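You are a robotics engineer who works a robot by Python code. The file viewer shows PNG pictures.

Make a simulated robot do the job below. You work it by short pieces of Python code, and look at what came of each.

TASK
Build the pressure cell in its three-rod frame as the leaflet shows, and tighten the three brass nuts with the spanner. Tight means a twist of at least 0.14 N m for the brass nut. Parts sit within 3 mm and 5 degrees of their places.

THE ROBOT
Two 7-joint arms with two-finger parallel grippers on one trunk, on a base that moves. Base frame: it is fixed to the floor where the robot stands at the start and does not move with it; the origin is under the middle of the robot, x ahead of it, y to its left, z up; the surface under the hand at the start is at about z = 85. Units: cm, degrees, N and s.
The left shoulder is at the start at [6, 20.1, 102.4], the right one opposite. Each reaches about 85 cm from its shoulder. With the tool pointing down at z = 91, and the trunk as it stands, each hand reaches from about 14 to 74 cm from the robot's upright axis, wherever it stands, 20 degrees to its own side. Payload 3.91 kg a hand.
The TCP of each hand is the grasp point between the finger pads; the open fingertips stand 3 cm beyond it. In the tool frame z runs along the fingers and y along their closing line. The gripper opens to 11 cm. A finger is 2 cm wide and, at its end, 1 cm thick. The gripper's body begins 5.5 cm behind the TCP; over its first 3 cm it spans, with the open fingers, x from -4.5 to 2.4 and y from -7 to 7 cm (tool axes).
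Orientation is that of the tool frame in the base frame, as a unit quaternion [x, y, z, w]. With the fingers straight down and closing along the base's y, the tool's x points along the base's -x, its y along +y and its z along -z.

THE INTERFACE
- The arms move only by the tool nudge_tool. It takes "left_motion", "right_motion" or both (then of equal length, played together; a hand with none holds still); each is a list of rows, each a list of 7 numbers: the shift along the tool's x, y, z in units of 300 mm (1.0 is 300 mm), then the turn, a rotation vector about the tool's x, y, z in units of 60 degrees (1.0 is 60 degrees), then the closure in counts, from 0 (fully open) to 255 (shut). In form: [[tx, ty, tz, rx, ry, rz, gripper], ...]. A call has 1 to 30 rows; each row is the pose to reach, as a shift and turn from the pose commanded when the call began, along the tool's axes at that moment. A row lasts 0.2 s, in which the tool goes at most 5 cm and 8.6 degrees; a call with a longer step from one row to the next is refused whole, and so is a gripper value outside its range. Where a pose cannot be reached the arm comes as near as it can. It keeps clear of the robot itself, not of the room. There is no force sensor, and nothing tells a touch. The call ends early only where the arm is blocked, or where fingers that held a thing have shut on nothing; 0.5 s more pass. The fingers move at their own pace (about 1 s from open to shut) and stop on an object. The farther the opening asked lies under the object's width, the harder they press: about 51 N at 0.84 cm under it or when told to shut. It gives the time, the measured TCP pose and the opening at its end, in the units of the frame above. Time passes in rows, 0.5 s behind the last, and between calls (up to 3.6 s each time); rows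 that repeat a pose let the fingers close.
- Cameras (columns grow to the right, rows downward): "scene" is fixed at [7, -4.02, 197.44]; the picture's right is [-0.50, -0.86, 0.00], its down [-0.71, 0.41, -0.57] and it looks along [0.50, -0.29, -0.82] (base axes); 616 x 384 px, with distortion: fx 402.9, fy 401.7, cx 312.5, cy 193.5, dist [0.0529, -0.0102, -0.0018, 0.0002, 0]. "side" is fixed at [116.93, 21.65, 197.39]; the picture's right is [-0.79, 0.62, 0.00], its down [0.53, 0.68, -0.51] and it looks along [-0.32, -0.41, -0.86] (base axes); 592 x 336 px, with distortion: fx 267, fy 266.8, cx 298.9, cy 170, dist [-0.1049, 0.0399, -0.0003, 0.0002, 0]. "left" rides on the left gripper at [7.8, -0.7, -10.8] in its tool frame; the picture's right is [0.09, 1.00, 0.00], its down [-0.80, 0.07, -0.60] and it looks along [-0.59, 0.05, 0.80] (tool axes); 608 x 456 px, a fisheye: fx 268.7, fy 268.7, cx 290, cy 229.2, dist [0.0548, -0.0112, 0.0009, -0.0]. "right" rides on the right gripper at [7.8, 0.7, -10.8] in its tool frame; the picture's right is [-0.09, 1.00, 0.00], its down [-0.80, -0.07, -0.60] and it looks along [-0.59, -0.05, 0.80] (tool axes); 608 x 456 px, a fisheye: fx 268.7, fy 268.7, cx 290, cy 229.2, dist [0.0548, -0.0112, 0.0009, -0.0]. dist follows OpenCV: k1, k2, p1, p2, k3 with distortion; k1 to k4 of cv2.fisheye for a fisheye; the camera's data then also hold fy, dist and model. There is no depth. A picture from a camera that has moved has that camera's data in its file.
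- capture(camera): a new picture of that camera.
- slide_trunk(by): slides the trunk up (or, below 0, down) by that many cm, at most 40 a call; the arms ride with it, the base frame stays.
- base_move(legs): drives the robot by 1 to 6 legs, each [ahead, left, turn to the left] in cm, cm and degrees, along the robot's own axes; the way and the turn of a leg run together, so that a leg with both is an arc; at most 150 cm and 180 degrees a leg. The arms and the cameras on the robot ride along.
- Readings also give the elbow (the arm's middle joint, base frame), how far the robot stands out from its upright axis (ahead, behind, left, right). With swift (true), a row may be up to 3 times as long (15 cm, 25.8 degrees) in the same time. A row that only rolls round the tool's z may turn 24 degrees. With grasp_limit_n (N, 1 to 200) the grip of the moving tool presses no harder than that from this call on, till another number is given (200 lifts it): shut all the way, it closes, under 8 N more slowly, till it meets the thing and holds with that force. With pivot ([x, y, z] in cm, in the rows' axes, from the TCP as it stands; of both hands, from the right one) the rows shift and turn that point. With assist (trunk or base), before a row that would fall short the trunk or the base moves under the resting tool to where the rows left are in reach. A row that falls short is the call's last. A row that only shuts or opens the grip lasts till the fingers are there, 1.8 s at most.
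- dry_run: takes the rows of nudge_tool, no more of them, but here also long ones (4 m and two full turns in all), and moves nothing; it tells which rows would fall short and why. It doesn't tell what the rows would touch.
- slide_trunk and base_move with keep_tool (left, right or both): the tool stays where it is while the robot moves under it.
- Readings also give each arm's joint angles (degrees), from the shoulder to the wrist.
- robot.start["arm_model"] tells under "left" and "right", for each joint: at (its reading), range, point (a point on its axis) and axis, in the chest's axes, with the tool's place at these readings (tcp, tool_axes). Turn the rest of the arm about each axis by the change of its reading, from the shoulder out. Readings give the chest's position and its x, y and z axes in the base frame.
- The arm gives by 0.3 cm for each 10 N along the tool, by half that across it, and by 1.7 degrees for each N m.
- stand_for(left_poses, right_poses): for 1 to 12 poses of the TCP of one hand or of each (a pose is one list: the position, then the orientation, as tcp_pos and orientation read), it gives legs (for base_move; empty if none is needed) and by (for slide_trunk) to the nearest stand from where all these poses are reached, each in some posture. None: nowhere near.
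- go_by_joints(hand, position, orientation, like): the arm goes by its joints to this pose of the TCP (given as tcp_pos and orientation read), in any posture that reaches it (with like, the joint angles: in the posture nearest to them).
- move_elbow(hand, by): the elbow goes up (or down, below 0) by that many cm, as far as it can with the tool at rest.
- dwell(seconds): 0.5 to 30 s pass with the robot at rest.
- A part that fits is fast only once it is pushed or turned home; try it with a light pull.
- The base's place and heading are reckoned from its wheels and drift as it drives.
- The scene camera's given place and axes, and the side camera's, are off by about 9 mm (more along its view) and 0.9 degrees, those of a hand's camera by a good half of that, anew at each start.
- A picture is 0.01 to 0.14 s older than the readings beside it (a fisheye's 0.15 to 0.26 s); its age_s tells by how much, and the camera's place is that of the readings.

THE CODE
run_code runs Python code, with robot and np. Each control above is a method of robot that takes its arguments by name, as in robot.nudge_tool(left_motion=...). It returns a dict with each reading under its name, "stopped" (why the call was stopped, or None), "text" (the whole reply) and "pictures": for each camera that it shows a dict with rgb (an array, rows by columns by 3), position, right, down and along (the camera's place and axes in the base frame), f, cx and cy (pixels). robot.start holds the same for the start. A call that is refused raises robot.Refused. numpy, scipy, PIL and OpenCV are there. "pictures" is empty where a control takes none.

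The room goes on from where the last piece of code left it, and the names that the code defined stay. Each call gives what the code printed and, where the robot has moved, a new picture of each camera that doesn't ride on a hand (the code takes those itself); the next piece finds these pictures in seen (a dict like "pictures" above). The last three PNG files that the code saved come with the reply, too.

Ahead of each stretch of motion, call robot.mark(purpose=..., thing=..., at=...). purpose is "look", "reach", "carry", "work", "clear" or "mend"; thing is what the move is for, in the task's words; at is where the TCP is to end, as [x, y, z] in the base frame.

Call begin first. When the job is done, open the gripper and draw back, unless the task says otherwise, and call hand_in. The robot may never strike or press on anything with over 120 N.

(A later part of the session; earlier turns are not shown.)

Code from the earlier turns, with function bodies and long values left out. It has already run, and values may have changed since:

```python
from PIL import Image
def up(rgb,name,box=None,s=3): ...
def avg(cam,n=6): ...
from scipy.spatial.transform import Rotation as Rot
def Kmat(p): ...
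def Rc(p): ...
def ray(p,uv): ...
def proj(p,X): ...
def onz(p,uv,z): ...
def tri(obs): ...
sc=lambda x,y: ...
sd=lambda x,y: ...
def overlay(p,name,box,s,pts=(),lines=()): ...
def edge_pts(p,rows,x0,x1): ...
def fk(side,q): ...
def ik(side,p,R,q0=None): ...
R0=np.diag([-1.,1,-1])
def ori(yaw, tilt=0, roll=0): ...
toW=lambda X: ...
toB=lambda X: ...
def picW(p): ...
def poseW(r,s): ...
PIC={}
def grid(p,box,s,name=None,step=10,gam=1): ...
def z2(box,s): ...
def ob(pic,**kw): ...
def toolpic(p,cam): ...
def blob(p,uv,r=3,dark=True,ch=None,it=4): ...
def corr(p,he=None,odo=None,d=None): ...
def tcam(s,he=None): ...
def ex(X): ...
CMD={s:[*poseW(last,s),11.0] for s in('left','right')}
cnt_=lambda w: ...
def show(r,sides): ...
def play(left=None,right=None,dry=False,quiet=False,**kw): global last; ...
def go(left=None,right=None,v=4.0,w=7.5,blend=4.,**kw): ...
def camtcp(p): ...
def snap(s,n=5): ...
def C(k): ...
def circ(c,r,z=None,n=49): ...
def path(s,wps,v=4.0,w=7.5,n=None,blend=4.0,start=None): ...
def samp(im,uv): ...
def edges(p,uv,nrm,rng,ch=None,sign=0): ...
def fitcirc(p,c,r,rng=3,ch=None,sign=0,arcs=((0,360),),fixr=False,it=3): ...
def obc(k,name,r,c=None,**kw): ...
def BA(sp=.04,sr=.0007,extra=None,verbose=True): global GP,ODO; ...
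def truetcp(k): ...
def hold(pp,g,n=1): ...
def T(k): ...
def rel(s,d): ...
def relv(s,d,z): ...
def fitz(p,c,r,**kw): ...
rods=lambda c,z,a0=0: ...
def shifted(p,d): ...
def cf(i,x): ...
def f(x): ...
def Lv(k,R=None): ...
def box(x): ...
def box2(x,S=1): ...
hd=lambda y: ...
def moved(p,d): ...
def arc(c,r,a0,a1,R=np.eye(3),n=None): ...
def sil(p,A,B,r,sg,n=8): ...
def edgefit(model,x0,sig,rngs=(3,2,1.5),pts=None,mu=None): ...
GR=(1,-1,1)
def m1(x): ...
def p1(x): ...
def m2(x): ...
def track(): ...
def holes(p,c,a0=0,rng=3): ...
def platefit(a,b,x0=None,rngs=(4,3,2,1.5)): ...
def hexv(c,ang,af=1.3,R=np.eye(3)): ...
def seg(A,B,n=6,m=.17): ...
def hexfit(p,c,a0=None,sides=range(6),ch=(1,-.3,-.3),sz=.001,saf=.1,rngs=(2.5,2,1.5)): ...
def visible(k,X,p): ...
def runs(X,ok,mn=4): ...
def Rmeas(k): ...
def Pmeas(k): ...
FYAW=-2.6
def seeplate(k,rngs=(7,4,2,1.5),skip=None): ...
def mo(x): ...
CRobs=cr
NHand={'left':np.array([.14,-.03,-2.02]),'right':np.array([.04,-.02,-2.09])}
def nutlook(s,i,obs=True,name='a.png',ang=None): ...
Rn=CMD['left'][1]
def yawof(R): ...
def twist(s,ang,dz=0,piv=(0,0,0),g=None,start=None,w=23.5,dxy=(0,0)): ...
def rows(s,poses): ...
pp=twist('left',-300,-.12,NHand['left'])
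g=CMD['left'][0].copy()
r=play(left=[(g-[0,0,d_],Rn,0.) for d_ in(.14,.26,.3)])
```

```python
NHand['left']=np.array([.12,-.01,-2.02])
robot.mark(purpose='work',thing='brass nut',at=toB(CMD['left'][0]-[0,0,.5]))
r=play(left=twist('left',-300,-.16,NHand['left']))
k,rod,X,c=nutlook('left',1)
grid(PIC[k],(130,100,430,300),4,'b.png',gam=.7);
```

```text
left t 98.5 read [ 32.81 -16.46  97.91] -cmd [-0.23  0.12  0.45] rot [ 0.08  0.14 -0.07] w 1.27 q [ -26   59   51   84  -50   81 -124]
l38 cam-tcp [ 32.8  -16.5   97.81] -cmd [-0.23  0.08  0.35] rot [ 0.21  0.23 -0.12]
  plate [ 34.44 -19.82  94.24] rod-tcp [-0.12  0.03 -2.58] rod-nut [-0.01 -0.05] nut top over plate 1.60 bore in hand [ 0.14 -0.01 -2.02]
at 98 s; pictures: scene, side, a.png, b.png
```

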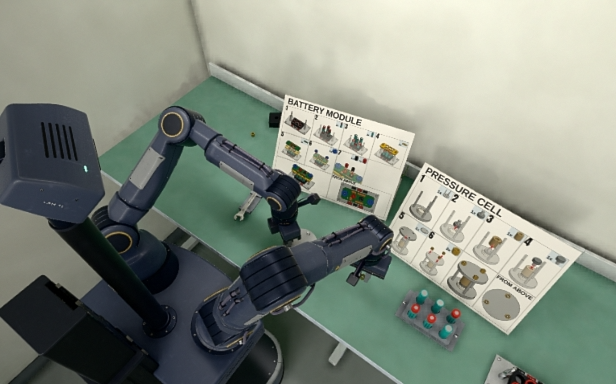

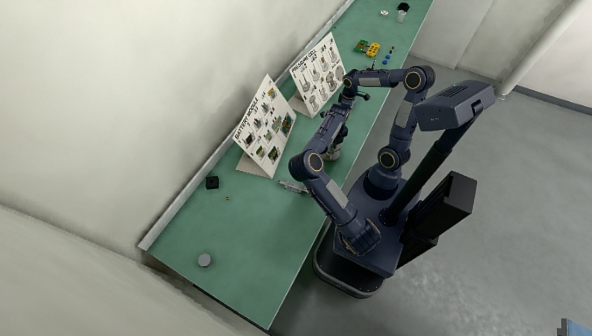

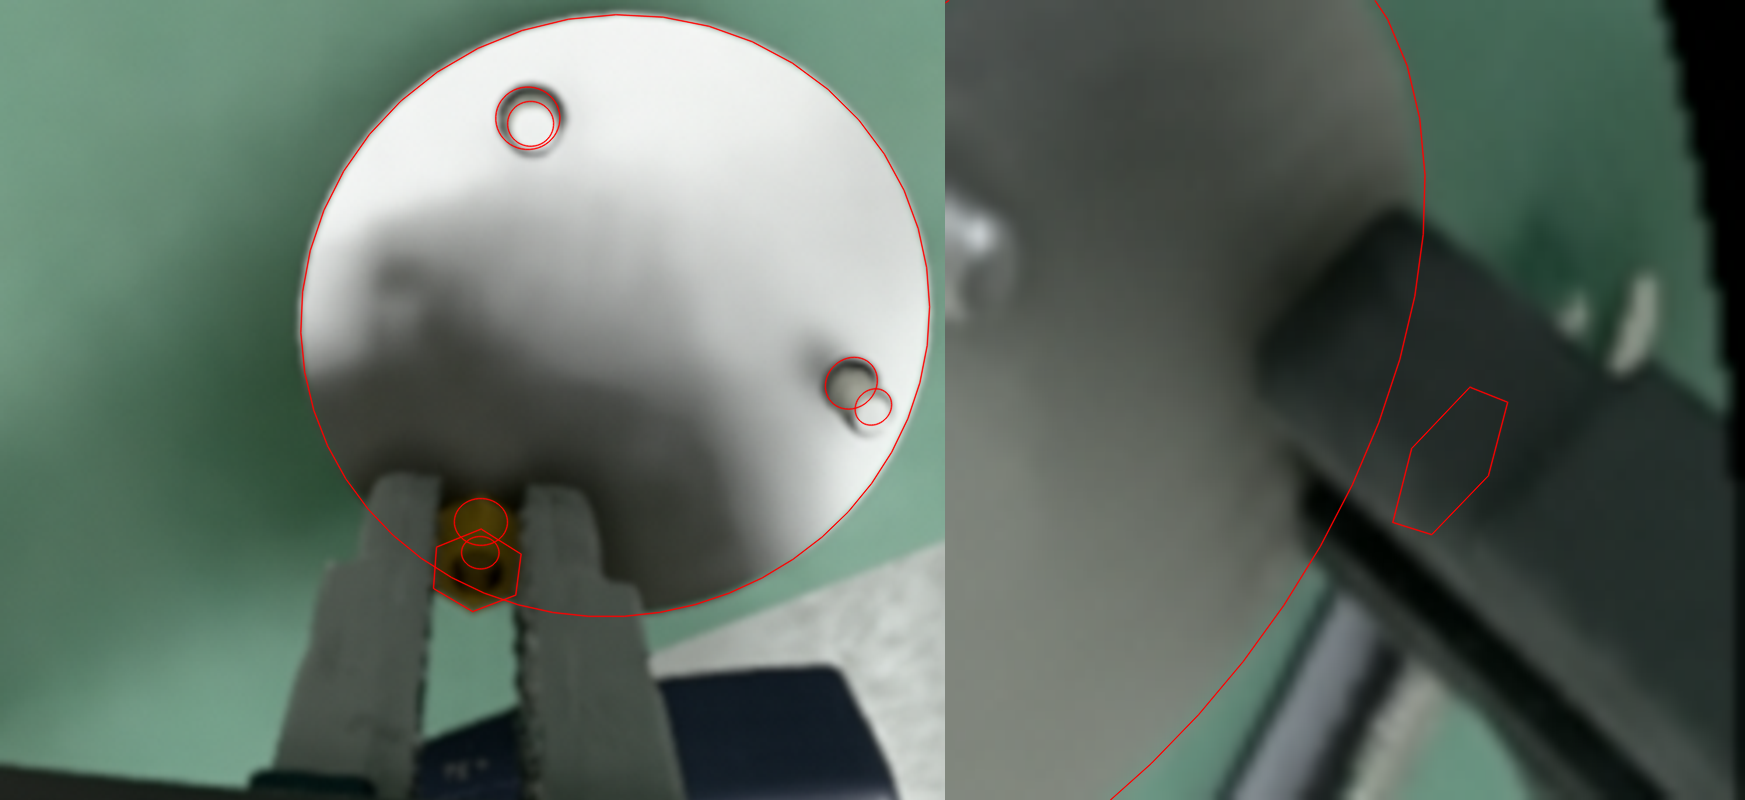

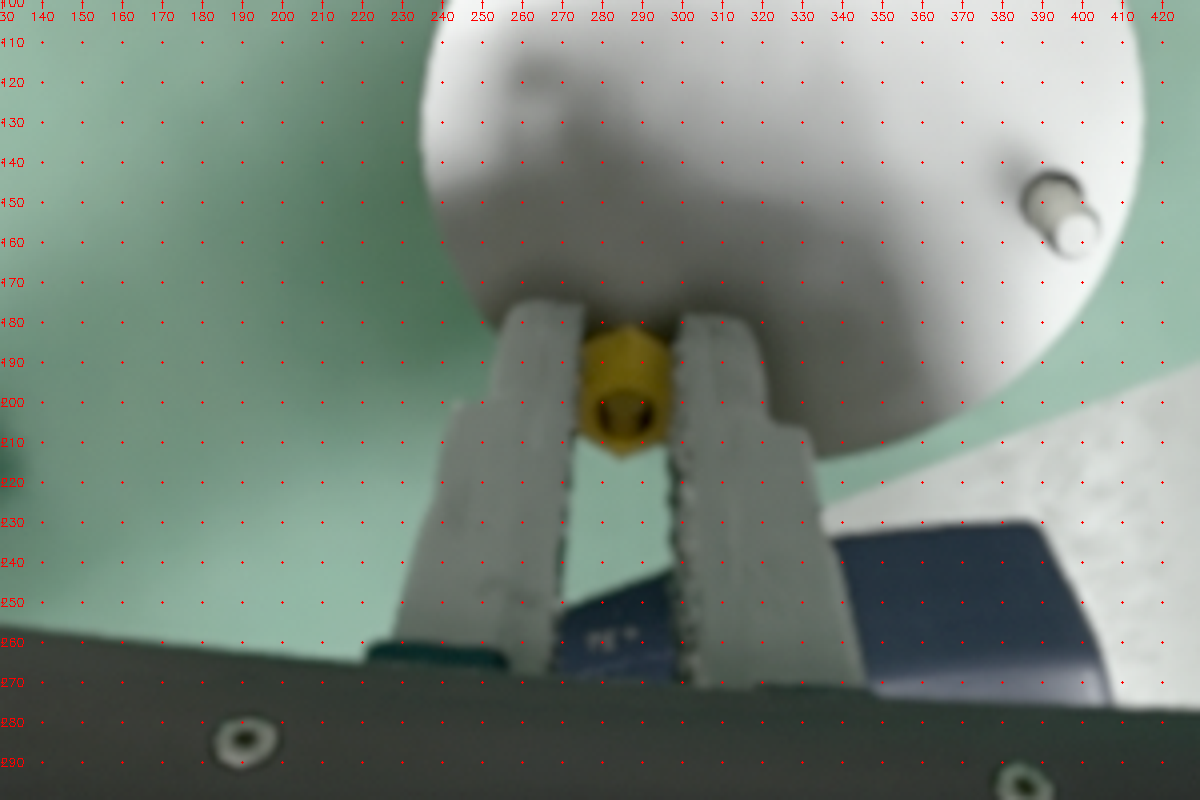

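```python
def rewind(s,ctr,ang=300):
    p0,R_,g=CMD[s]; pp=[(p0,R_,2.3)]; d=np.array(ctr)-p0
    return pp+twist(s,ang,d[2],g=2.3,start=pp[-1],dxy=d[:2])
def nutheight(k,i,obs=None):
    p,c,_=seeplate(k); q=shifted(p,-c); rod=rods((0,0),1.5,FYAW)[i]; yaw=yawof(Rmeas(k))
    x,sd_=hexfit(q,rod,None,ch=(1,0,-1),saf=.02); d=x[:3]-q['position']; t=(rod-q['position'])[:2]@d[:2]/(d[:2]@d[:2]); X=q['position']+t*d
    print('  nut top',X,'off axis',(X-rod)[:2],'hex angle %.1f'%(x[3]%60),'vs hand %.1f'%((x[3]-yaw+30)%60-30)); return q,x
CT=np.array([32.94,-16.5,97.58])
r=play(left=rewind('left',CT))
k,rod,X,c=nutlook('left',1); q,x=nutheight(k,1)
overlay(q,'b.png',(245,160,325,230),10,[],[hexv(x[:3],x[3])]);
```

```text
left t 102.6 read [ 32.83 -16.41  97.86] -cmd [-0.11  0.09  0.28] rot [-0.03  0.36  0.02] w 2.35 q [-66  48 -16  85   0  65 141]
l39 cam-tcp [ 32.7  -16.49  97.73] -cmd [-0.24  0.01  0.15] rot [-0.03  0.4   0.01]
  plate [ 34.58 -19.75  94.23] rod-tcp [ 0.07  0.08 -2.53] rod-nut [ 0.06 -0.04] nut top over plate 1.55 bore in hand [ 0.13  0.01 -2.02]
  nut top [-1.83  3.37  1.64] off axis [-0.08 -0.  ] hex angle 30.3 vs hand 2.2
at 103 s; pictures: scene, side, a.png, b.png
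```

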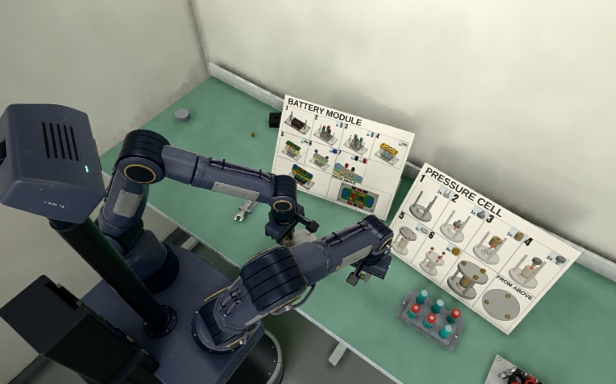

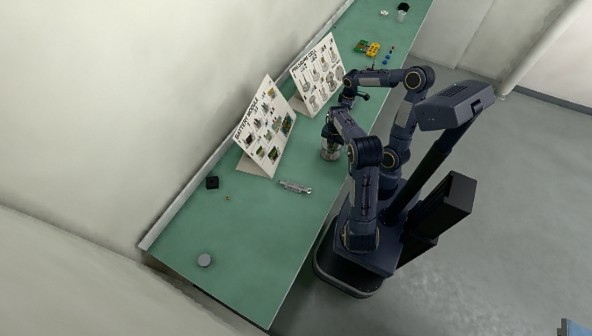

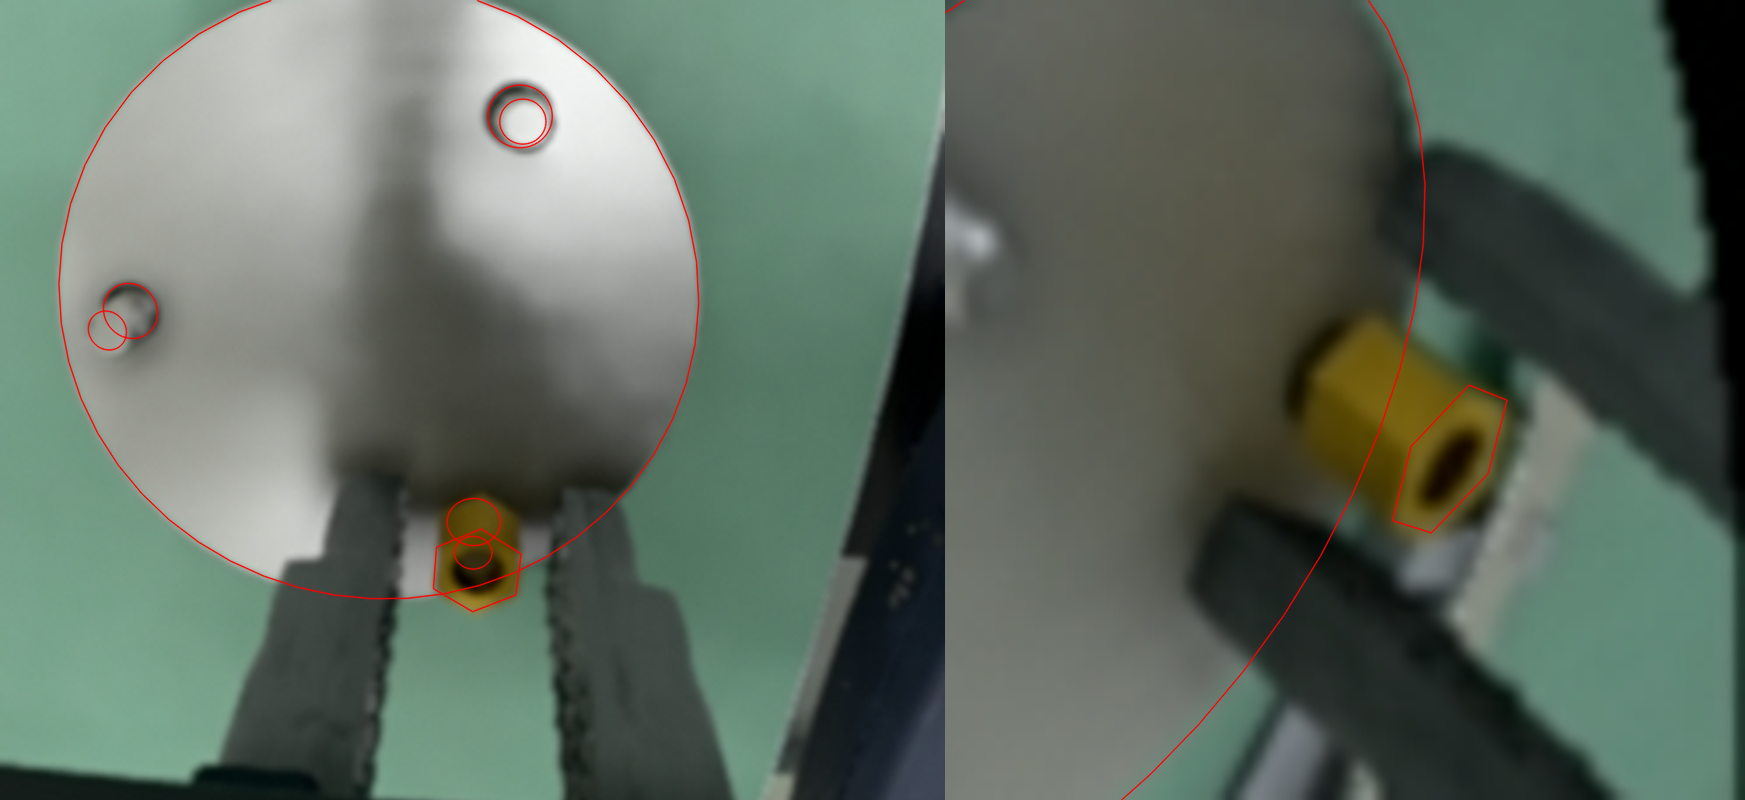

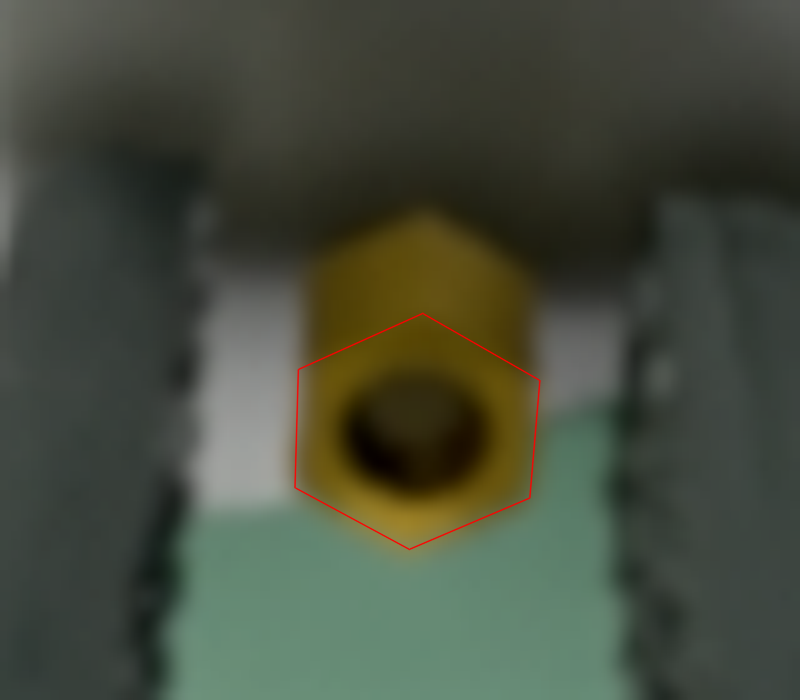

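```python
def stroke(s,ang=300,dz=-.11,F=4):
    p0,R_,g=CMD[s]; pp=[(p0,R_,0.)]
    return play(**{s:pp+twist(s,-ang,dz,start=pp[-1])},grasp_limit_n=F)
def obsz(i,z0,o='right'):
    q=dict(CRobs); q['rgb']=avg(o,3)['rgb']; rod=rods((0,0),z0,FYAW)[i]
    x,sd_,err=edgefit(lambda x:[(moved(q,x),arc((0,0,0),5.0,140,340),GR)],[0]*6,[.1,.1,.02]+[.0005]*3); q=moved(q,x)
    uv=blob(q,proj(q,rod),3.5,ch=(1,0,0),it=8); d=ray(q,uv); t=(rod-q['position'])[:2]@d[:2]/(d[:2]@d[:2]); X=q['position']+t*d; print('  obs: nut top',X,'cam shift',x[:3]); return X
obsz(1,1.6)
r=stroke('left')
r=play(left=rewind('left',CT-[0,0,.08]))
k,rod,X,c=nutlook('left',1); q,x=nutheight(k,1); obsz(1,1.5)
```

```text
obs: nut top [-1.8   3.38  1.61] cam shift [-0.04  0.02  0.  ]
  left t 106.9 read [ 32.79 -16.43  97.81] -cmd [-0.15  0.07  0.34] rot [-0.02  0.47 -0.32] w 1.28 q [ -25   58   51   85  -50   81 -124]
  left t 111.0 read [ 32.74 -16.56  97.78] -cmd [-0.2  -0.06  0.28] rot [ 0.22 -0.05  0.13] w 2.26 q [-66  48 -15  85  -1  65 142]
l40 cam-tcp [ 32.81 -16.51  97.74] -cmd [-0.13 -0.01  0.24] rot [ 0.14 -0.13  0.26]
  plate [ 34.59 -19.7   94.36] rod-tcp [ 0.06  0.2  -2.36] rod-nut [0.05 0.08] nut top over plate 1.38 bore in hand [ 0.28  0.04 -2.02]
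  nut top [-1.83  3.37  1.51] off axis [-0.08 -0.  ] hex angle 30.4 vs hand 2.2
  obs: nut top [-1.82  3.39  1.51] cam shift [-0.05 -0.01  0.  ]
at 111 s; pictures: scene, side, a.png
```

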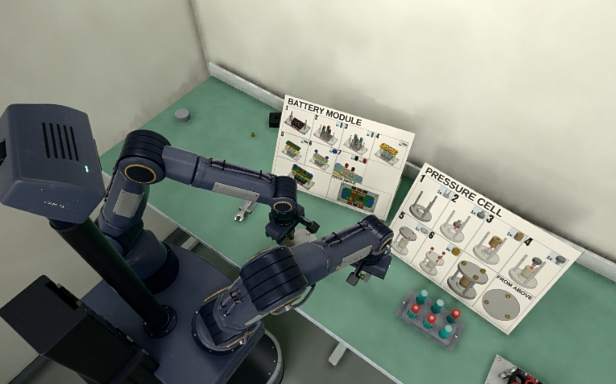

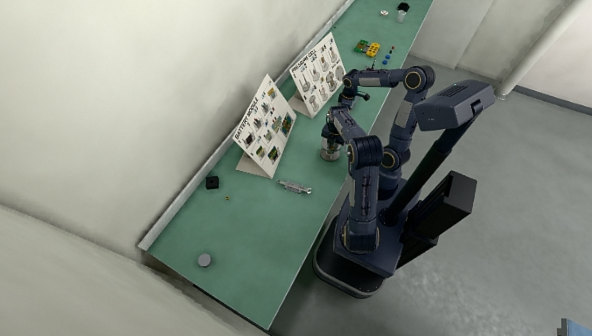

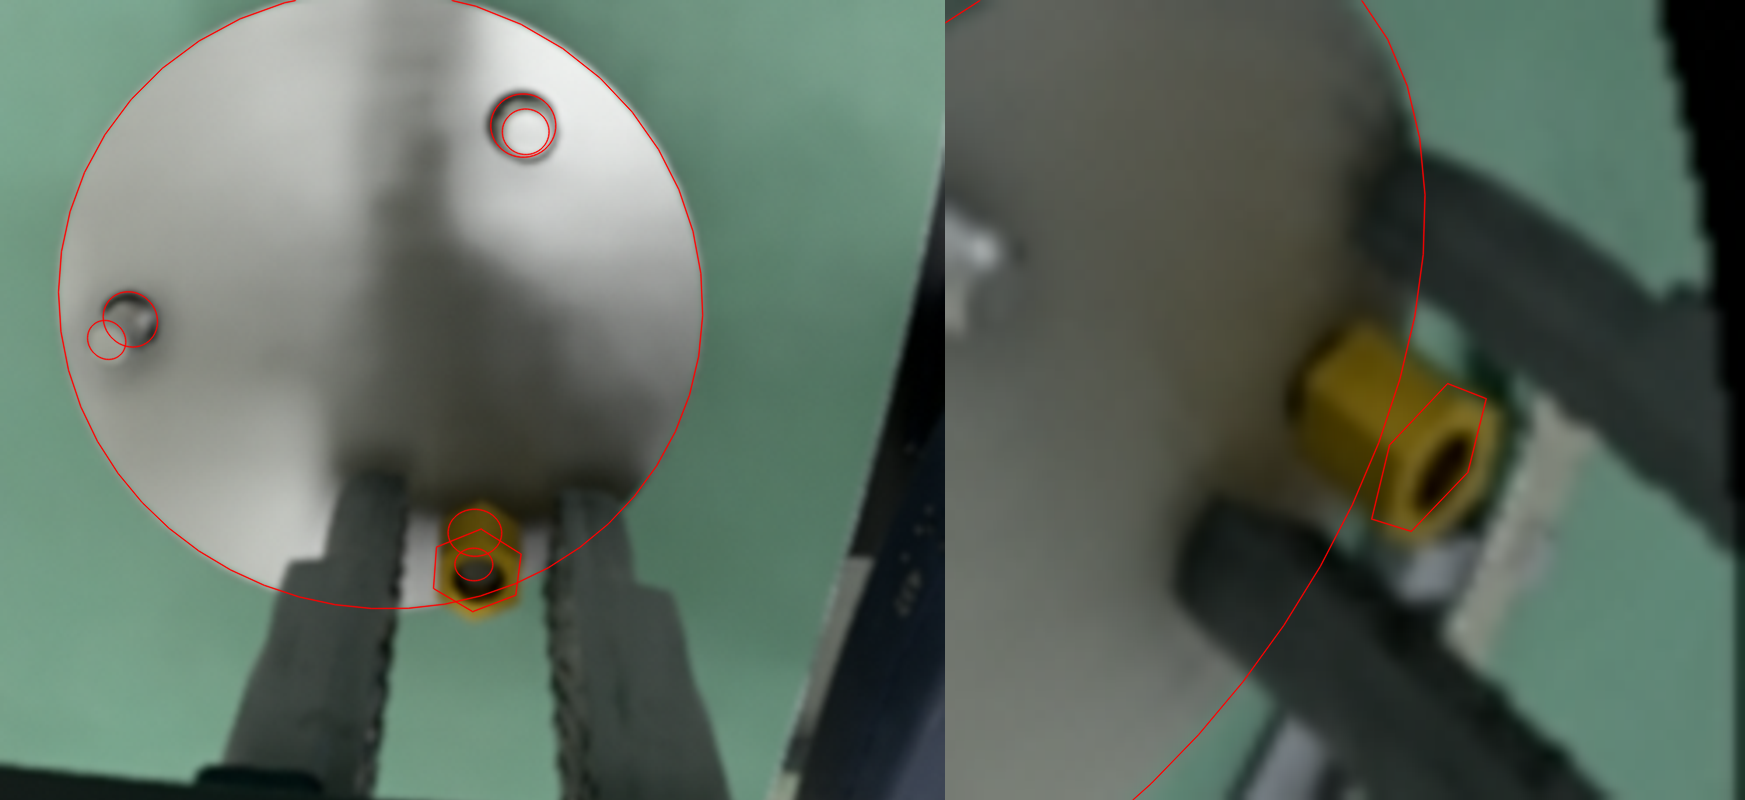

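```python
FYAW=-1.8; CT=np.array([32.94,-16.42,97.55])
def free(r,s): return r[s+'_width']<1.34
for it in range(2):
    r=stroke('left',F=3)
    if not free(r,'left'): break
    r=play(left=rewind('left',CT))
    k,rod,X,c=nutlook('left',1); q,x=nutheight(k,1); Xo=obsz(1,1.4)
    if abs((x[3]-88+30)%60-30)>8 or Xo[2]>1.45-.1*it: break
```

```text
left t 115.4 read [ 32.93 -16.47  97.57] -cmd [-0.01  0.03  0.18] rot [ 0.11  0.03 -0.32] w 1.26 q [ -26   58   51   85  -50   81 -124]
  left t 119.4 read [ 32.85 -16.5   97.76] -cmd [-0.09 -0.08  0.21] rot [-0.09  0.14  0.02] w 2.32 q [-65  48 -15  85  -1  64 142]
l41 cam-tcp [ 32.76 -16.4   97.67] -cmd [-0.18  0.02  0.12] rot [-0.07  0.13  0.18]
  plate [ 34.77 -19.74  94.23] rod-tcp [ 0.16  0.06 -2.45] rod-nut [ 0.15 -0.06] nut top over plate 1.47 bore in hand [-0.04 -0.   -2.02]
  nut top [-1.97  3.34  1.3 ] off axis [-0.17 -0.01] hex angle 32.7 vs hand 4.6
  obs: nut top [-1.79  3.35  1.43] cam shift [-0.06 -0.    0.01]
  left t 123.8 read [ 32.77 -16.53  97.74] -cmd [-0.17 -0.11  0.3 ] rot [ 0.3   0.21 -0.16] w 1.27 q [ -25   59   52   85  -51   81 -124]
  left t 127.7 read [ 32.8  -16.32  97.77] -cmd [-0.14  0.1   0.22] rot [0.25 0.06 0.02] w 2.27 q [-65  47 -15  85  -1  65 142]
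l42 cam-tcp [ 32.75 -16.31  97.85] -cmd [-0.19  0.11  0.3 ] rot [ 0.05  0.19 -0.01]
  plate [ 34.6  -19.7   94.33] rod-tcp [ 0.03 -0.03 -2.44] rod-nut [ 0.02 -0.16] nut top over plate 1.46 bore in hand [-0.11 -0.01 -2.02]
  nut top [-1.82  3.35  1.32] off axis [-0.03 -0.  ] hex angle 30.2 vs hand 2.2
  obs: nut top [-1.66  3.32  1.4 ] cam shift [-0.04 -0.    0.  ]
at 128 s; pictures: scene, side, a.png
```

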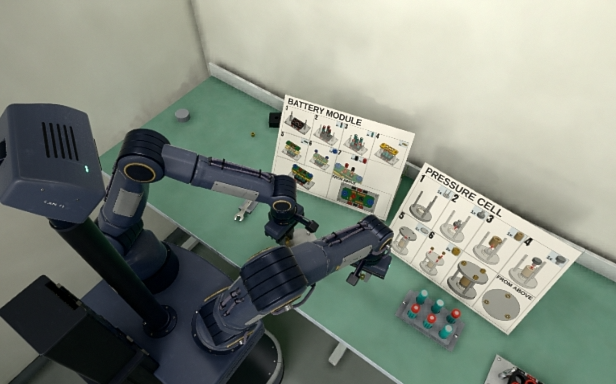

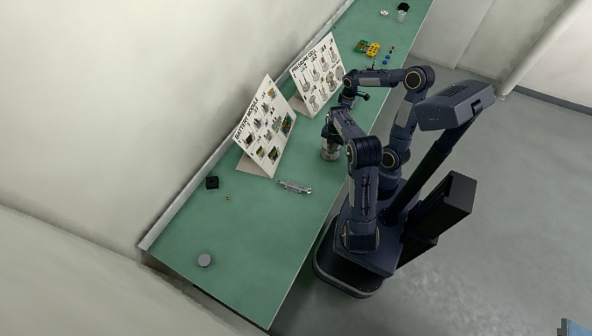

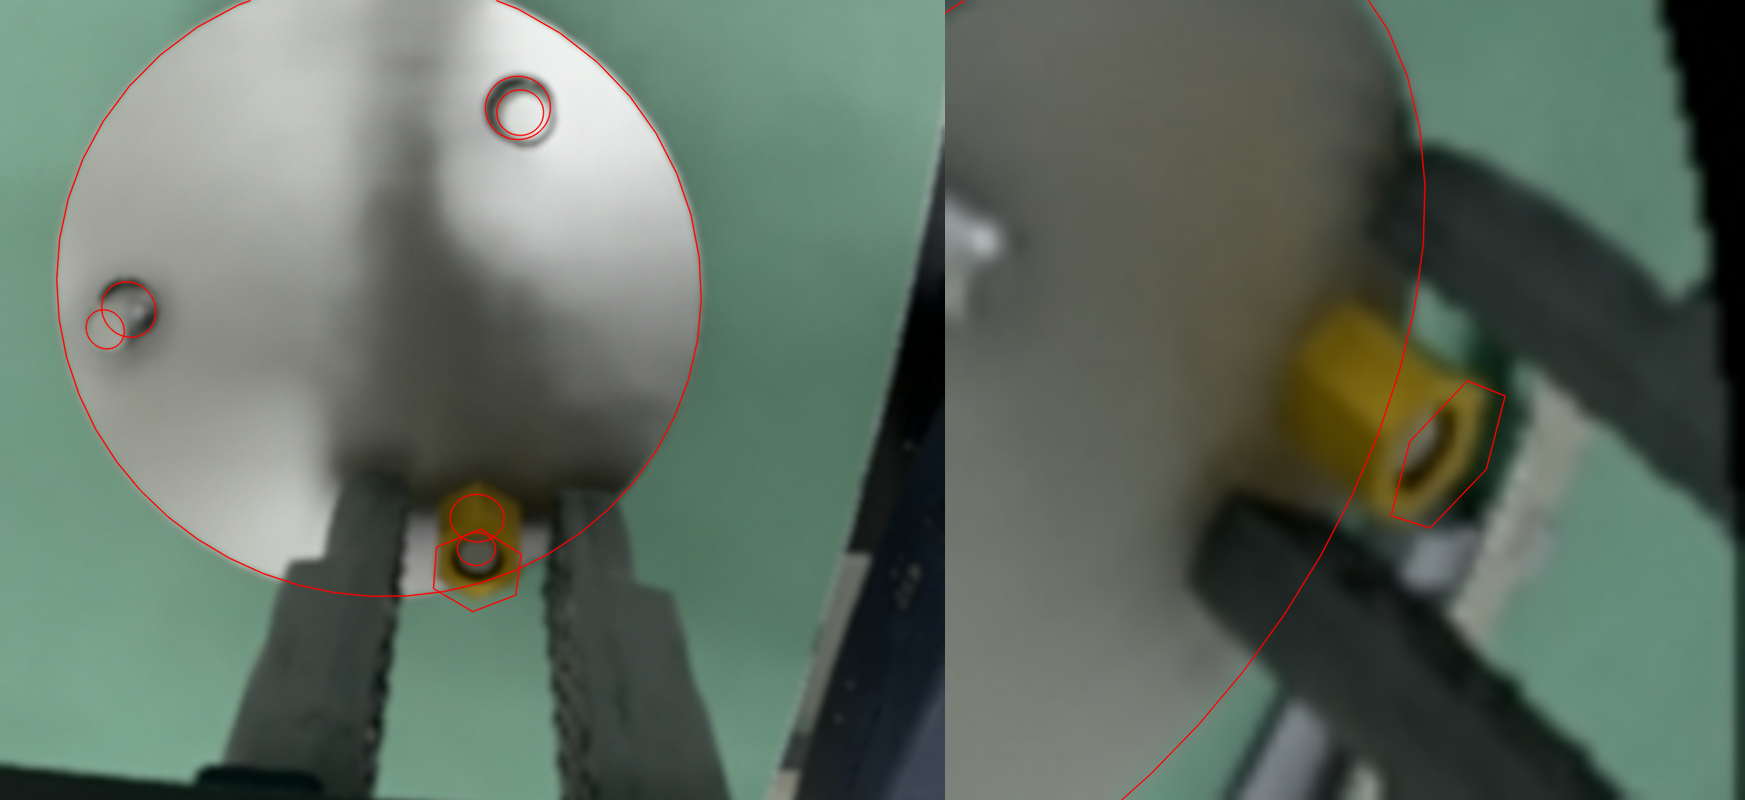

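```python
r=stroke('left',150,-.05,F=3); tot=150
while free(r,'left') and tot<300:
    r=play(left=twist('left',-50,-.02)); tot+=50
print('turned',tot)
k,rod,X,c=nutlook('left',1); q,x=nutheight(k,1)
overlay(q,'b.png',(245,160,325,230),10,[],[hexv(x[:3],x[3])]);
```

```text
left t 130.9 read [ 32.91 -16.65  97.71] -cmd [-0.03 -0.23  0.21] rot [-0.46  0.1  -0.44] w 1.26 q [-42  48  21  85 -28  69  11]
  left t 132.0 read [ 32.72 -16.46  97.6 ] -cmd [-0.22 -0.04  0.12] rot [-0.21  0.09 -0.5 ] w 1.26 q [-36  51  32  85 -35  72 -34]
  left t 133.2 read [ 32.64 -16.46  97.64] -cmd [-0.3  -0.04  0.18] rot [-0.31  0.34 -0.19] w 1.26 q [-30  54  43  86 -43  76 -78]
  left t 134.4 read [ 32.66 -16.42  97.63] -cmd [-0.28  0.    0.19] rot [ 0.08  0.14 -0.16] w 1.26 q [ -25   59   52   85  -51   81 -124]
turned 300
l43 cam-tcp [ 32.7  -16.41  97.65] -cmd [-0.24  0.01  0.21] rot [ 0.2   0.09 -0.18]
  plate [ 34.39 -19.77  94.29] rod-tcp [-0.09 -0.   -2.31] rod-nut [ 0.01 -0.08] nut top over plate 1.33 bore in hand [-0.06 -0.01 -2.02]
  nut top [-1.77  3.39  1.11] off axis [0.02 0.04] hex angle 26.3 vs hand -1.5
at 136 s; pictures: scene, side, a.png, b.png
```

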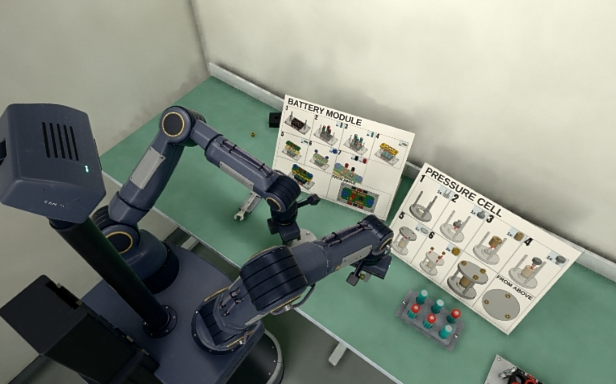

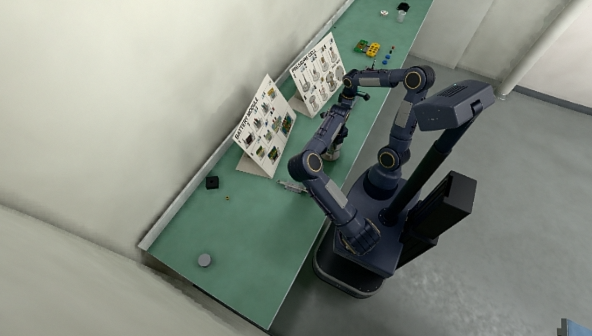

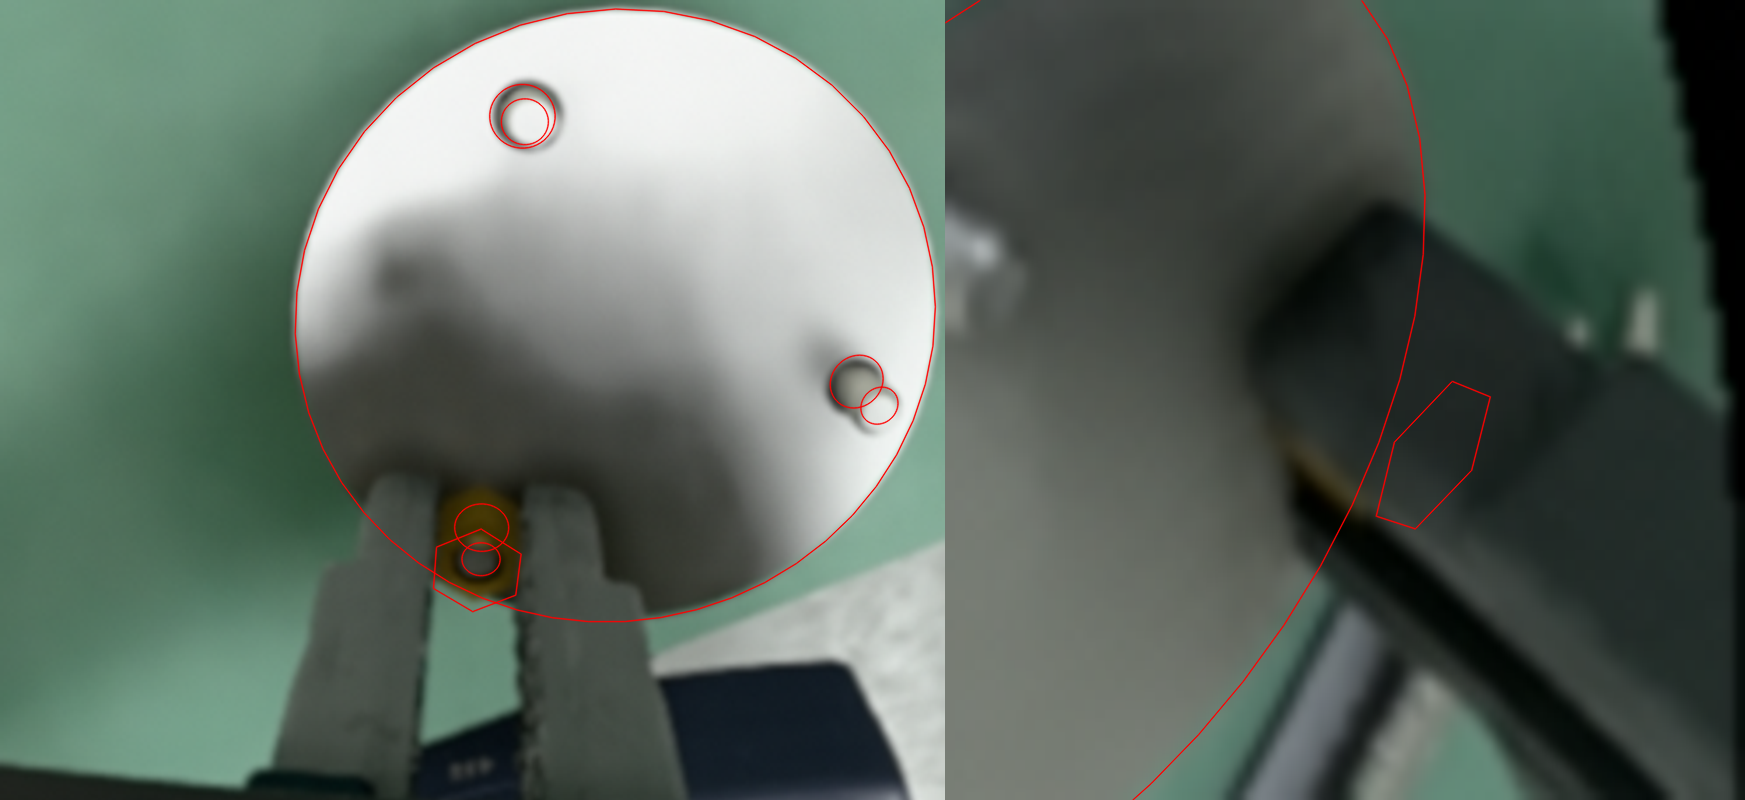

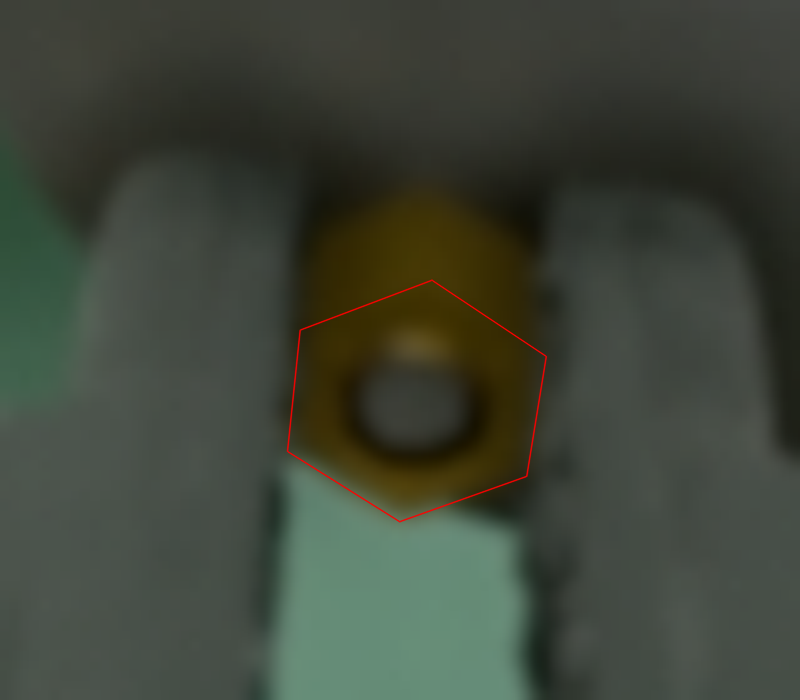

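```python
r=play(left=rewind('left',CT))
k,rod,X,c=nutlook('left',1); b=snap('right',8)
def tiltfit(k,cam=None):
    q=dict(CRobs if cam is None else cam); q['rgb']=PIC[k]['rgb']
    def m(x):
        r_=moved(q,x); R=Rot.from_rotvec([x[9],x[10],0],degrees=True).as_matrix(); c=x[6:9]
        return [(r_,arc(c,5.0,135,340,R),GR),(r_,arc(c,5.0,20,85,R),GR),(r_,arc((0,0,-8.37),5.01,130,350),GR)]
    x,sd_,err=edgefit(m,[0]*11,[.1]*3+[.001]*3+[.03,.03,.2,3,3]); print(k,'cam',x[:3],'plate',x[6:9],'tilt',x[9:],'+-',sd_[6:]); return moved(q,x)
tiltfit('r30'); q=tiltfit(b); rod=rods((0,0),0,FYAW)[1]
q['rgb']=(255*(q['rgb']/255.)**.6).astype(np.uint8)
Image.fromarray(np.hstack([overlay(q,None,(548,175,596,223),18,[],[]),overlay(q,None,(548,175,596,223),18,[],[hexv(rod,30),hexv(rod+[0,0,1.2],30)])])).save('b.png')
```

```text
left t 143.7 read [ 32.8  -16.34  97.63] -cmd [-0.14  0.08  0.08] rot [0.19 0.31 0.16] w 2.29 q [-65  48 -15  85  -1  65 142]
l44 cam-tcp [ 32.75 -16.35  97.7 ] -cmd [-0.19  0.07  0.15] rot [0.17 0.21 0.19]
  plate [ 34.63 -19.62  94.23] rod-tcp [ 0.06  0.07 -2.39] rod-nut [ 0.06 -0.05] nut top over plate 1.41 bore in hand [-0.08 -0.08 -2.02]
r31 cam-tcp [ 35.97 -40.03  97.43] -cmd [-0.03 -0.03 -0.07] rot [-0.19  0.02 -0.22]
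r30 cam [ 0.01 -0.   -0.  ] plate [ 0.02 -0.   -0.01] tilt [-0.12 -0.49] +- [0.02 0.03 0.04 0.22 0.25]
r31 cam [-0.   -0.01  0.01] plate [0.01 0.06 0.03] tilt [-0.67 -0.6 ] +- [0.02 0.07 0.06 0.29 0.28]
at 144 s; pictures: scene, side, a.png, b.png
```

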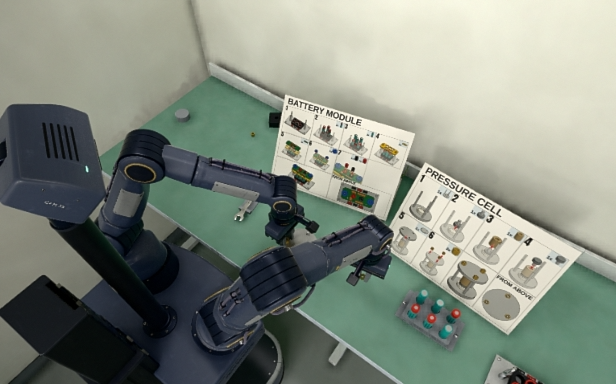

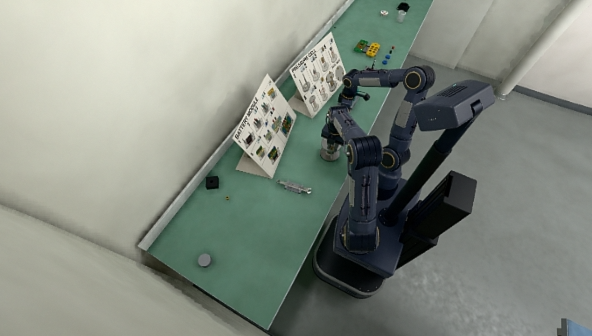

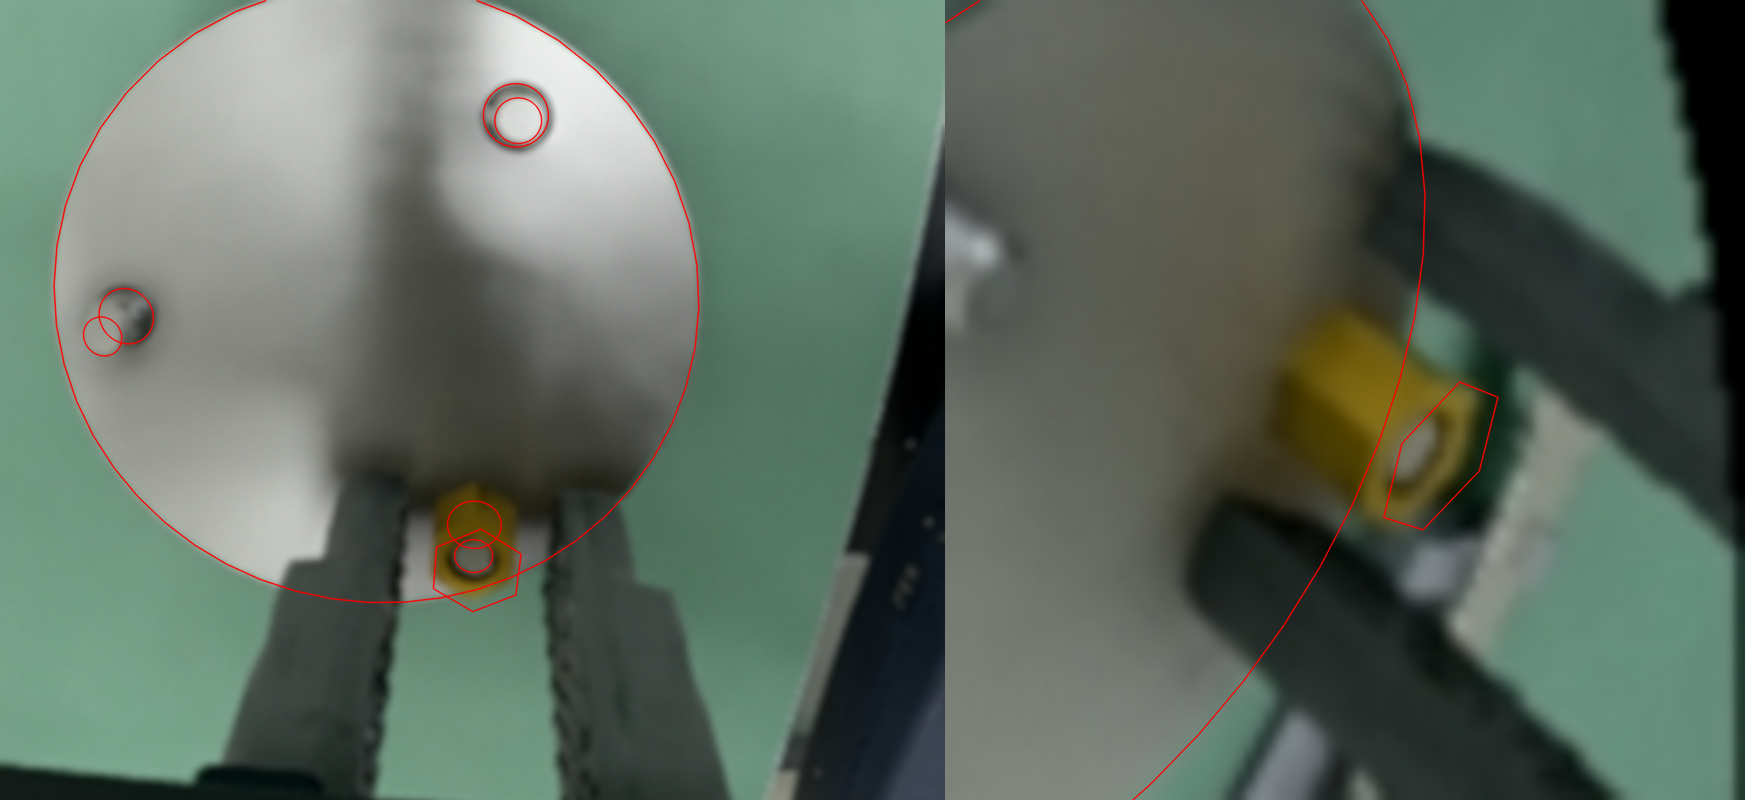

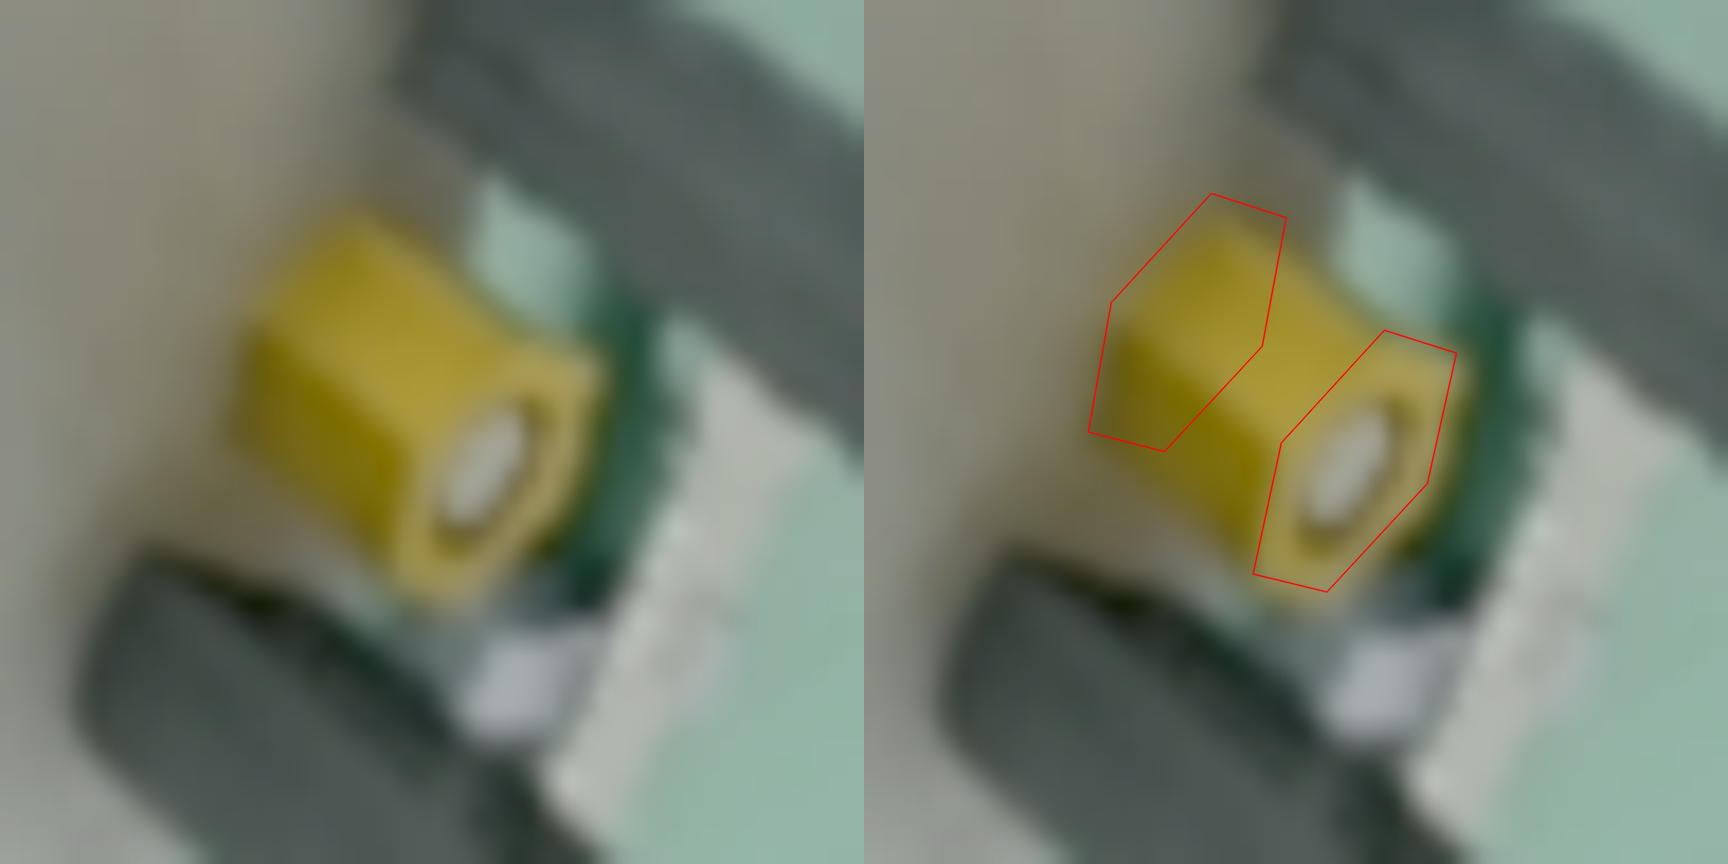

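```python
FYAW=-2.5
r=stroke('left',45,-.01,F=3); tot=45
if free(r,'left'):
    r=play(left=twist('left',-45,-.01)); tot+=45
print('turned',tot)
k,rod,X,c=nutlook('left',1); b=snap('right',8); q=tiltfit(b)
Image.fromarray(np.hstack([grid(PIC[j],(470,135,590,265),5) for j in('r30','r31',b)])).save('b.png')
def tilt2(k):
    q=dict(CRobs); q['rgb']=PIC[k]['rgb']; o=[]
    for a0 in range(135,345,30):
        X=arc((0,0,0),5,a0,a0+30,n=16); uv=proj(q,X); n=proj(q,X+[0,0,.1])-uv; tg=np.gradient(uv,axis=0); nn=np.c_[tg[:,1],-tg[:,0]]; nn/=np.linalg.norm(nn,axis=1)[:,None]; e,ok=edges(q,uv,nn,2.5,GR); o.append(np.median(((e-uv)*nn).sum(1)))
    return np.array(o)
for j in('r30','r31',b): print(tilt2(j))
```

```text
left t 146.0 read [ 32.87 -16.37  97.62] -cmd [-0.07  0.05  0.08] rot [ 0.09 -0.07  0.16] w 1.27 q [-57  46  -3  85 -10  65 104]
  left t 147.4 read [ 32.88 -16.43  97.6 ] -cmd [-0.06 -0.01  0.07] rot [-0.04 -0.16  0.14] w 1.27 q [-51  47   8  86 -18  66  65]
turned 90
l45 cam-tcp [ 32.88 -16.48  97.6 ] -cmd [-0.06 -0.06  0.07] rot [-0.09 -0.16  0.04]
  plate [ 34.5  -19.68  94.51] rod-tcp [-0.14  0.15 -2.05] rod-nut [-0.26  0.16] nut top over plate 1.07 bore in hand [-0.07 -0.02 -2.02]
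r32 cam-tcp [ 35.96 -40.04  97.43] -cmd [-0.04 -0.04 -0.07] rot [-0.18  0.01 -0.23]
r32 cam [ 0.01 -0.03  0.  ] plate [-0.05  0.09  0.03] tilt [-0.99 -0.87] +- [0.03 0.07 0.07 0.26 0.26]
[ 0.44  0.23 -0.3   0.01  0.02  0.03 -0.14]
[0.18 0.25 0.43 1.33 1.36 1.26 0.59]
[-0.51 -0.71 -0.06  1.69  2.13  2.17  1.52]
at 148 s; pictures: scene, side, a.png, b.png
```

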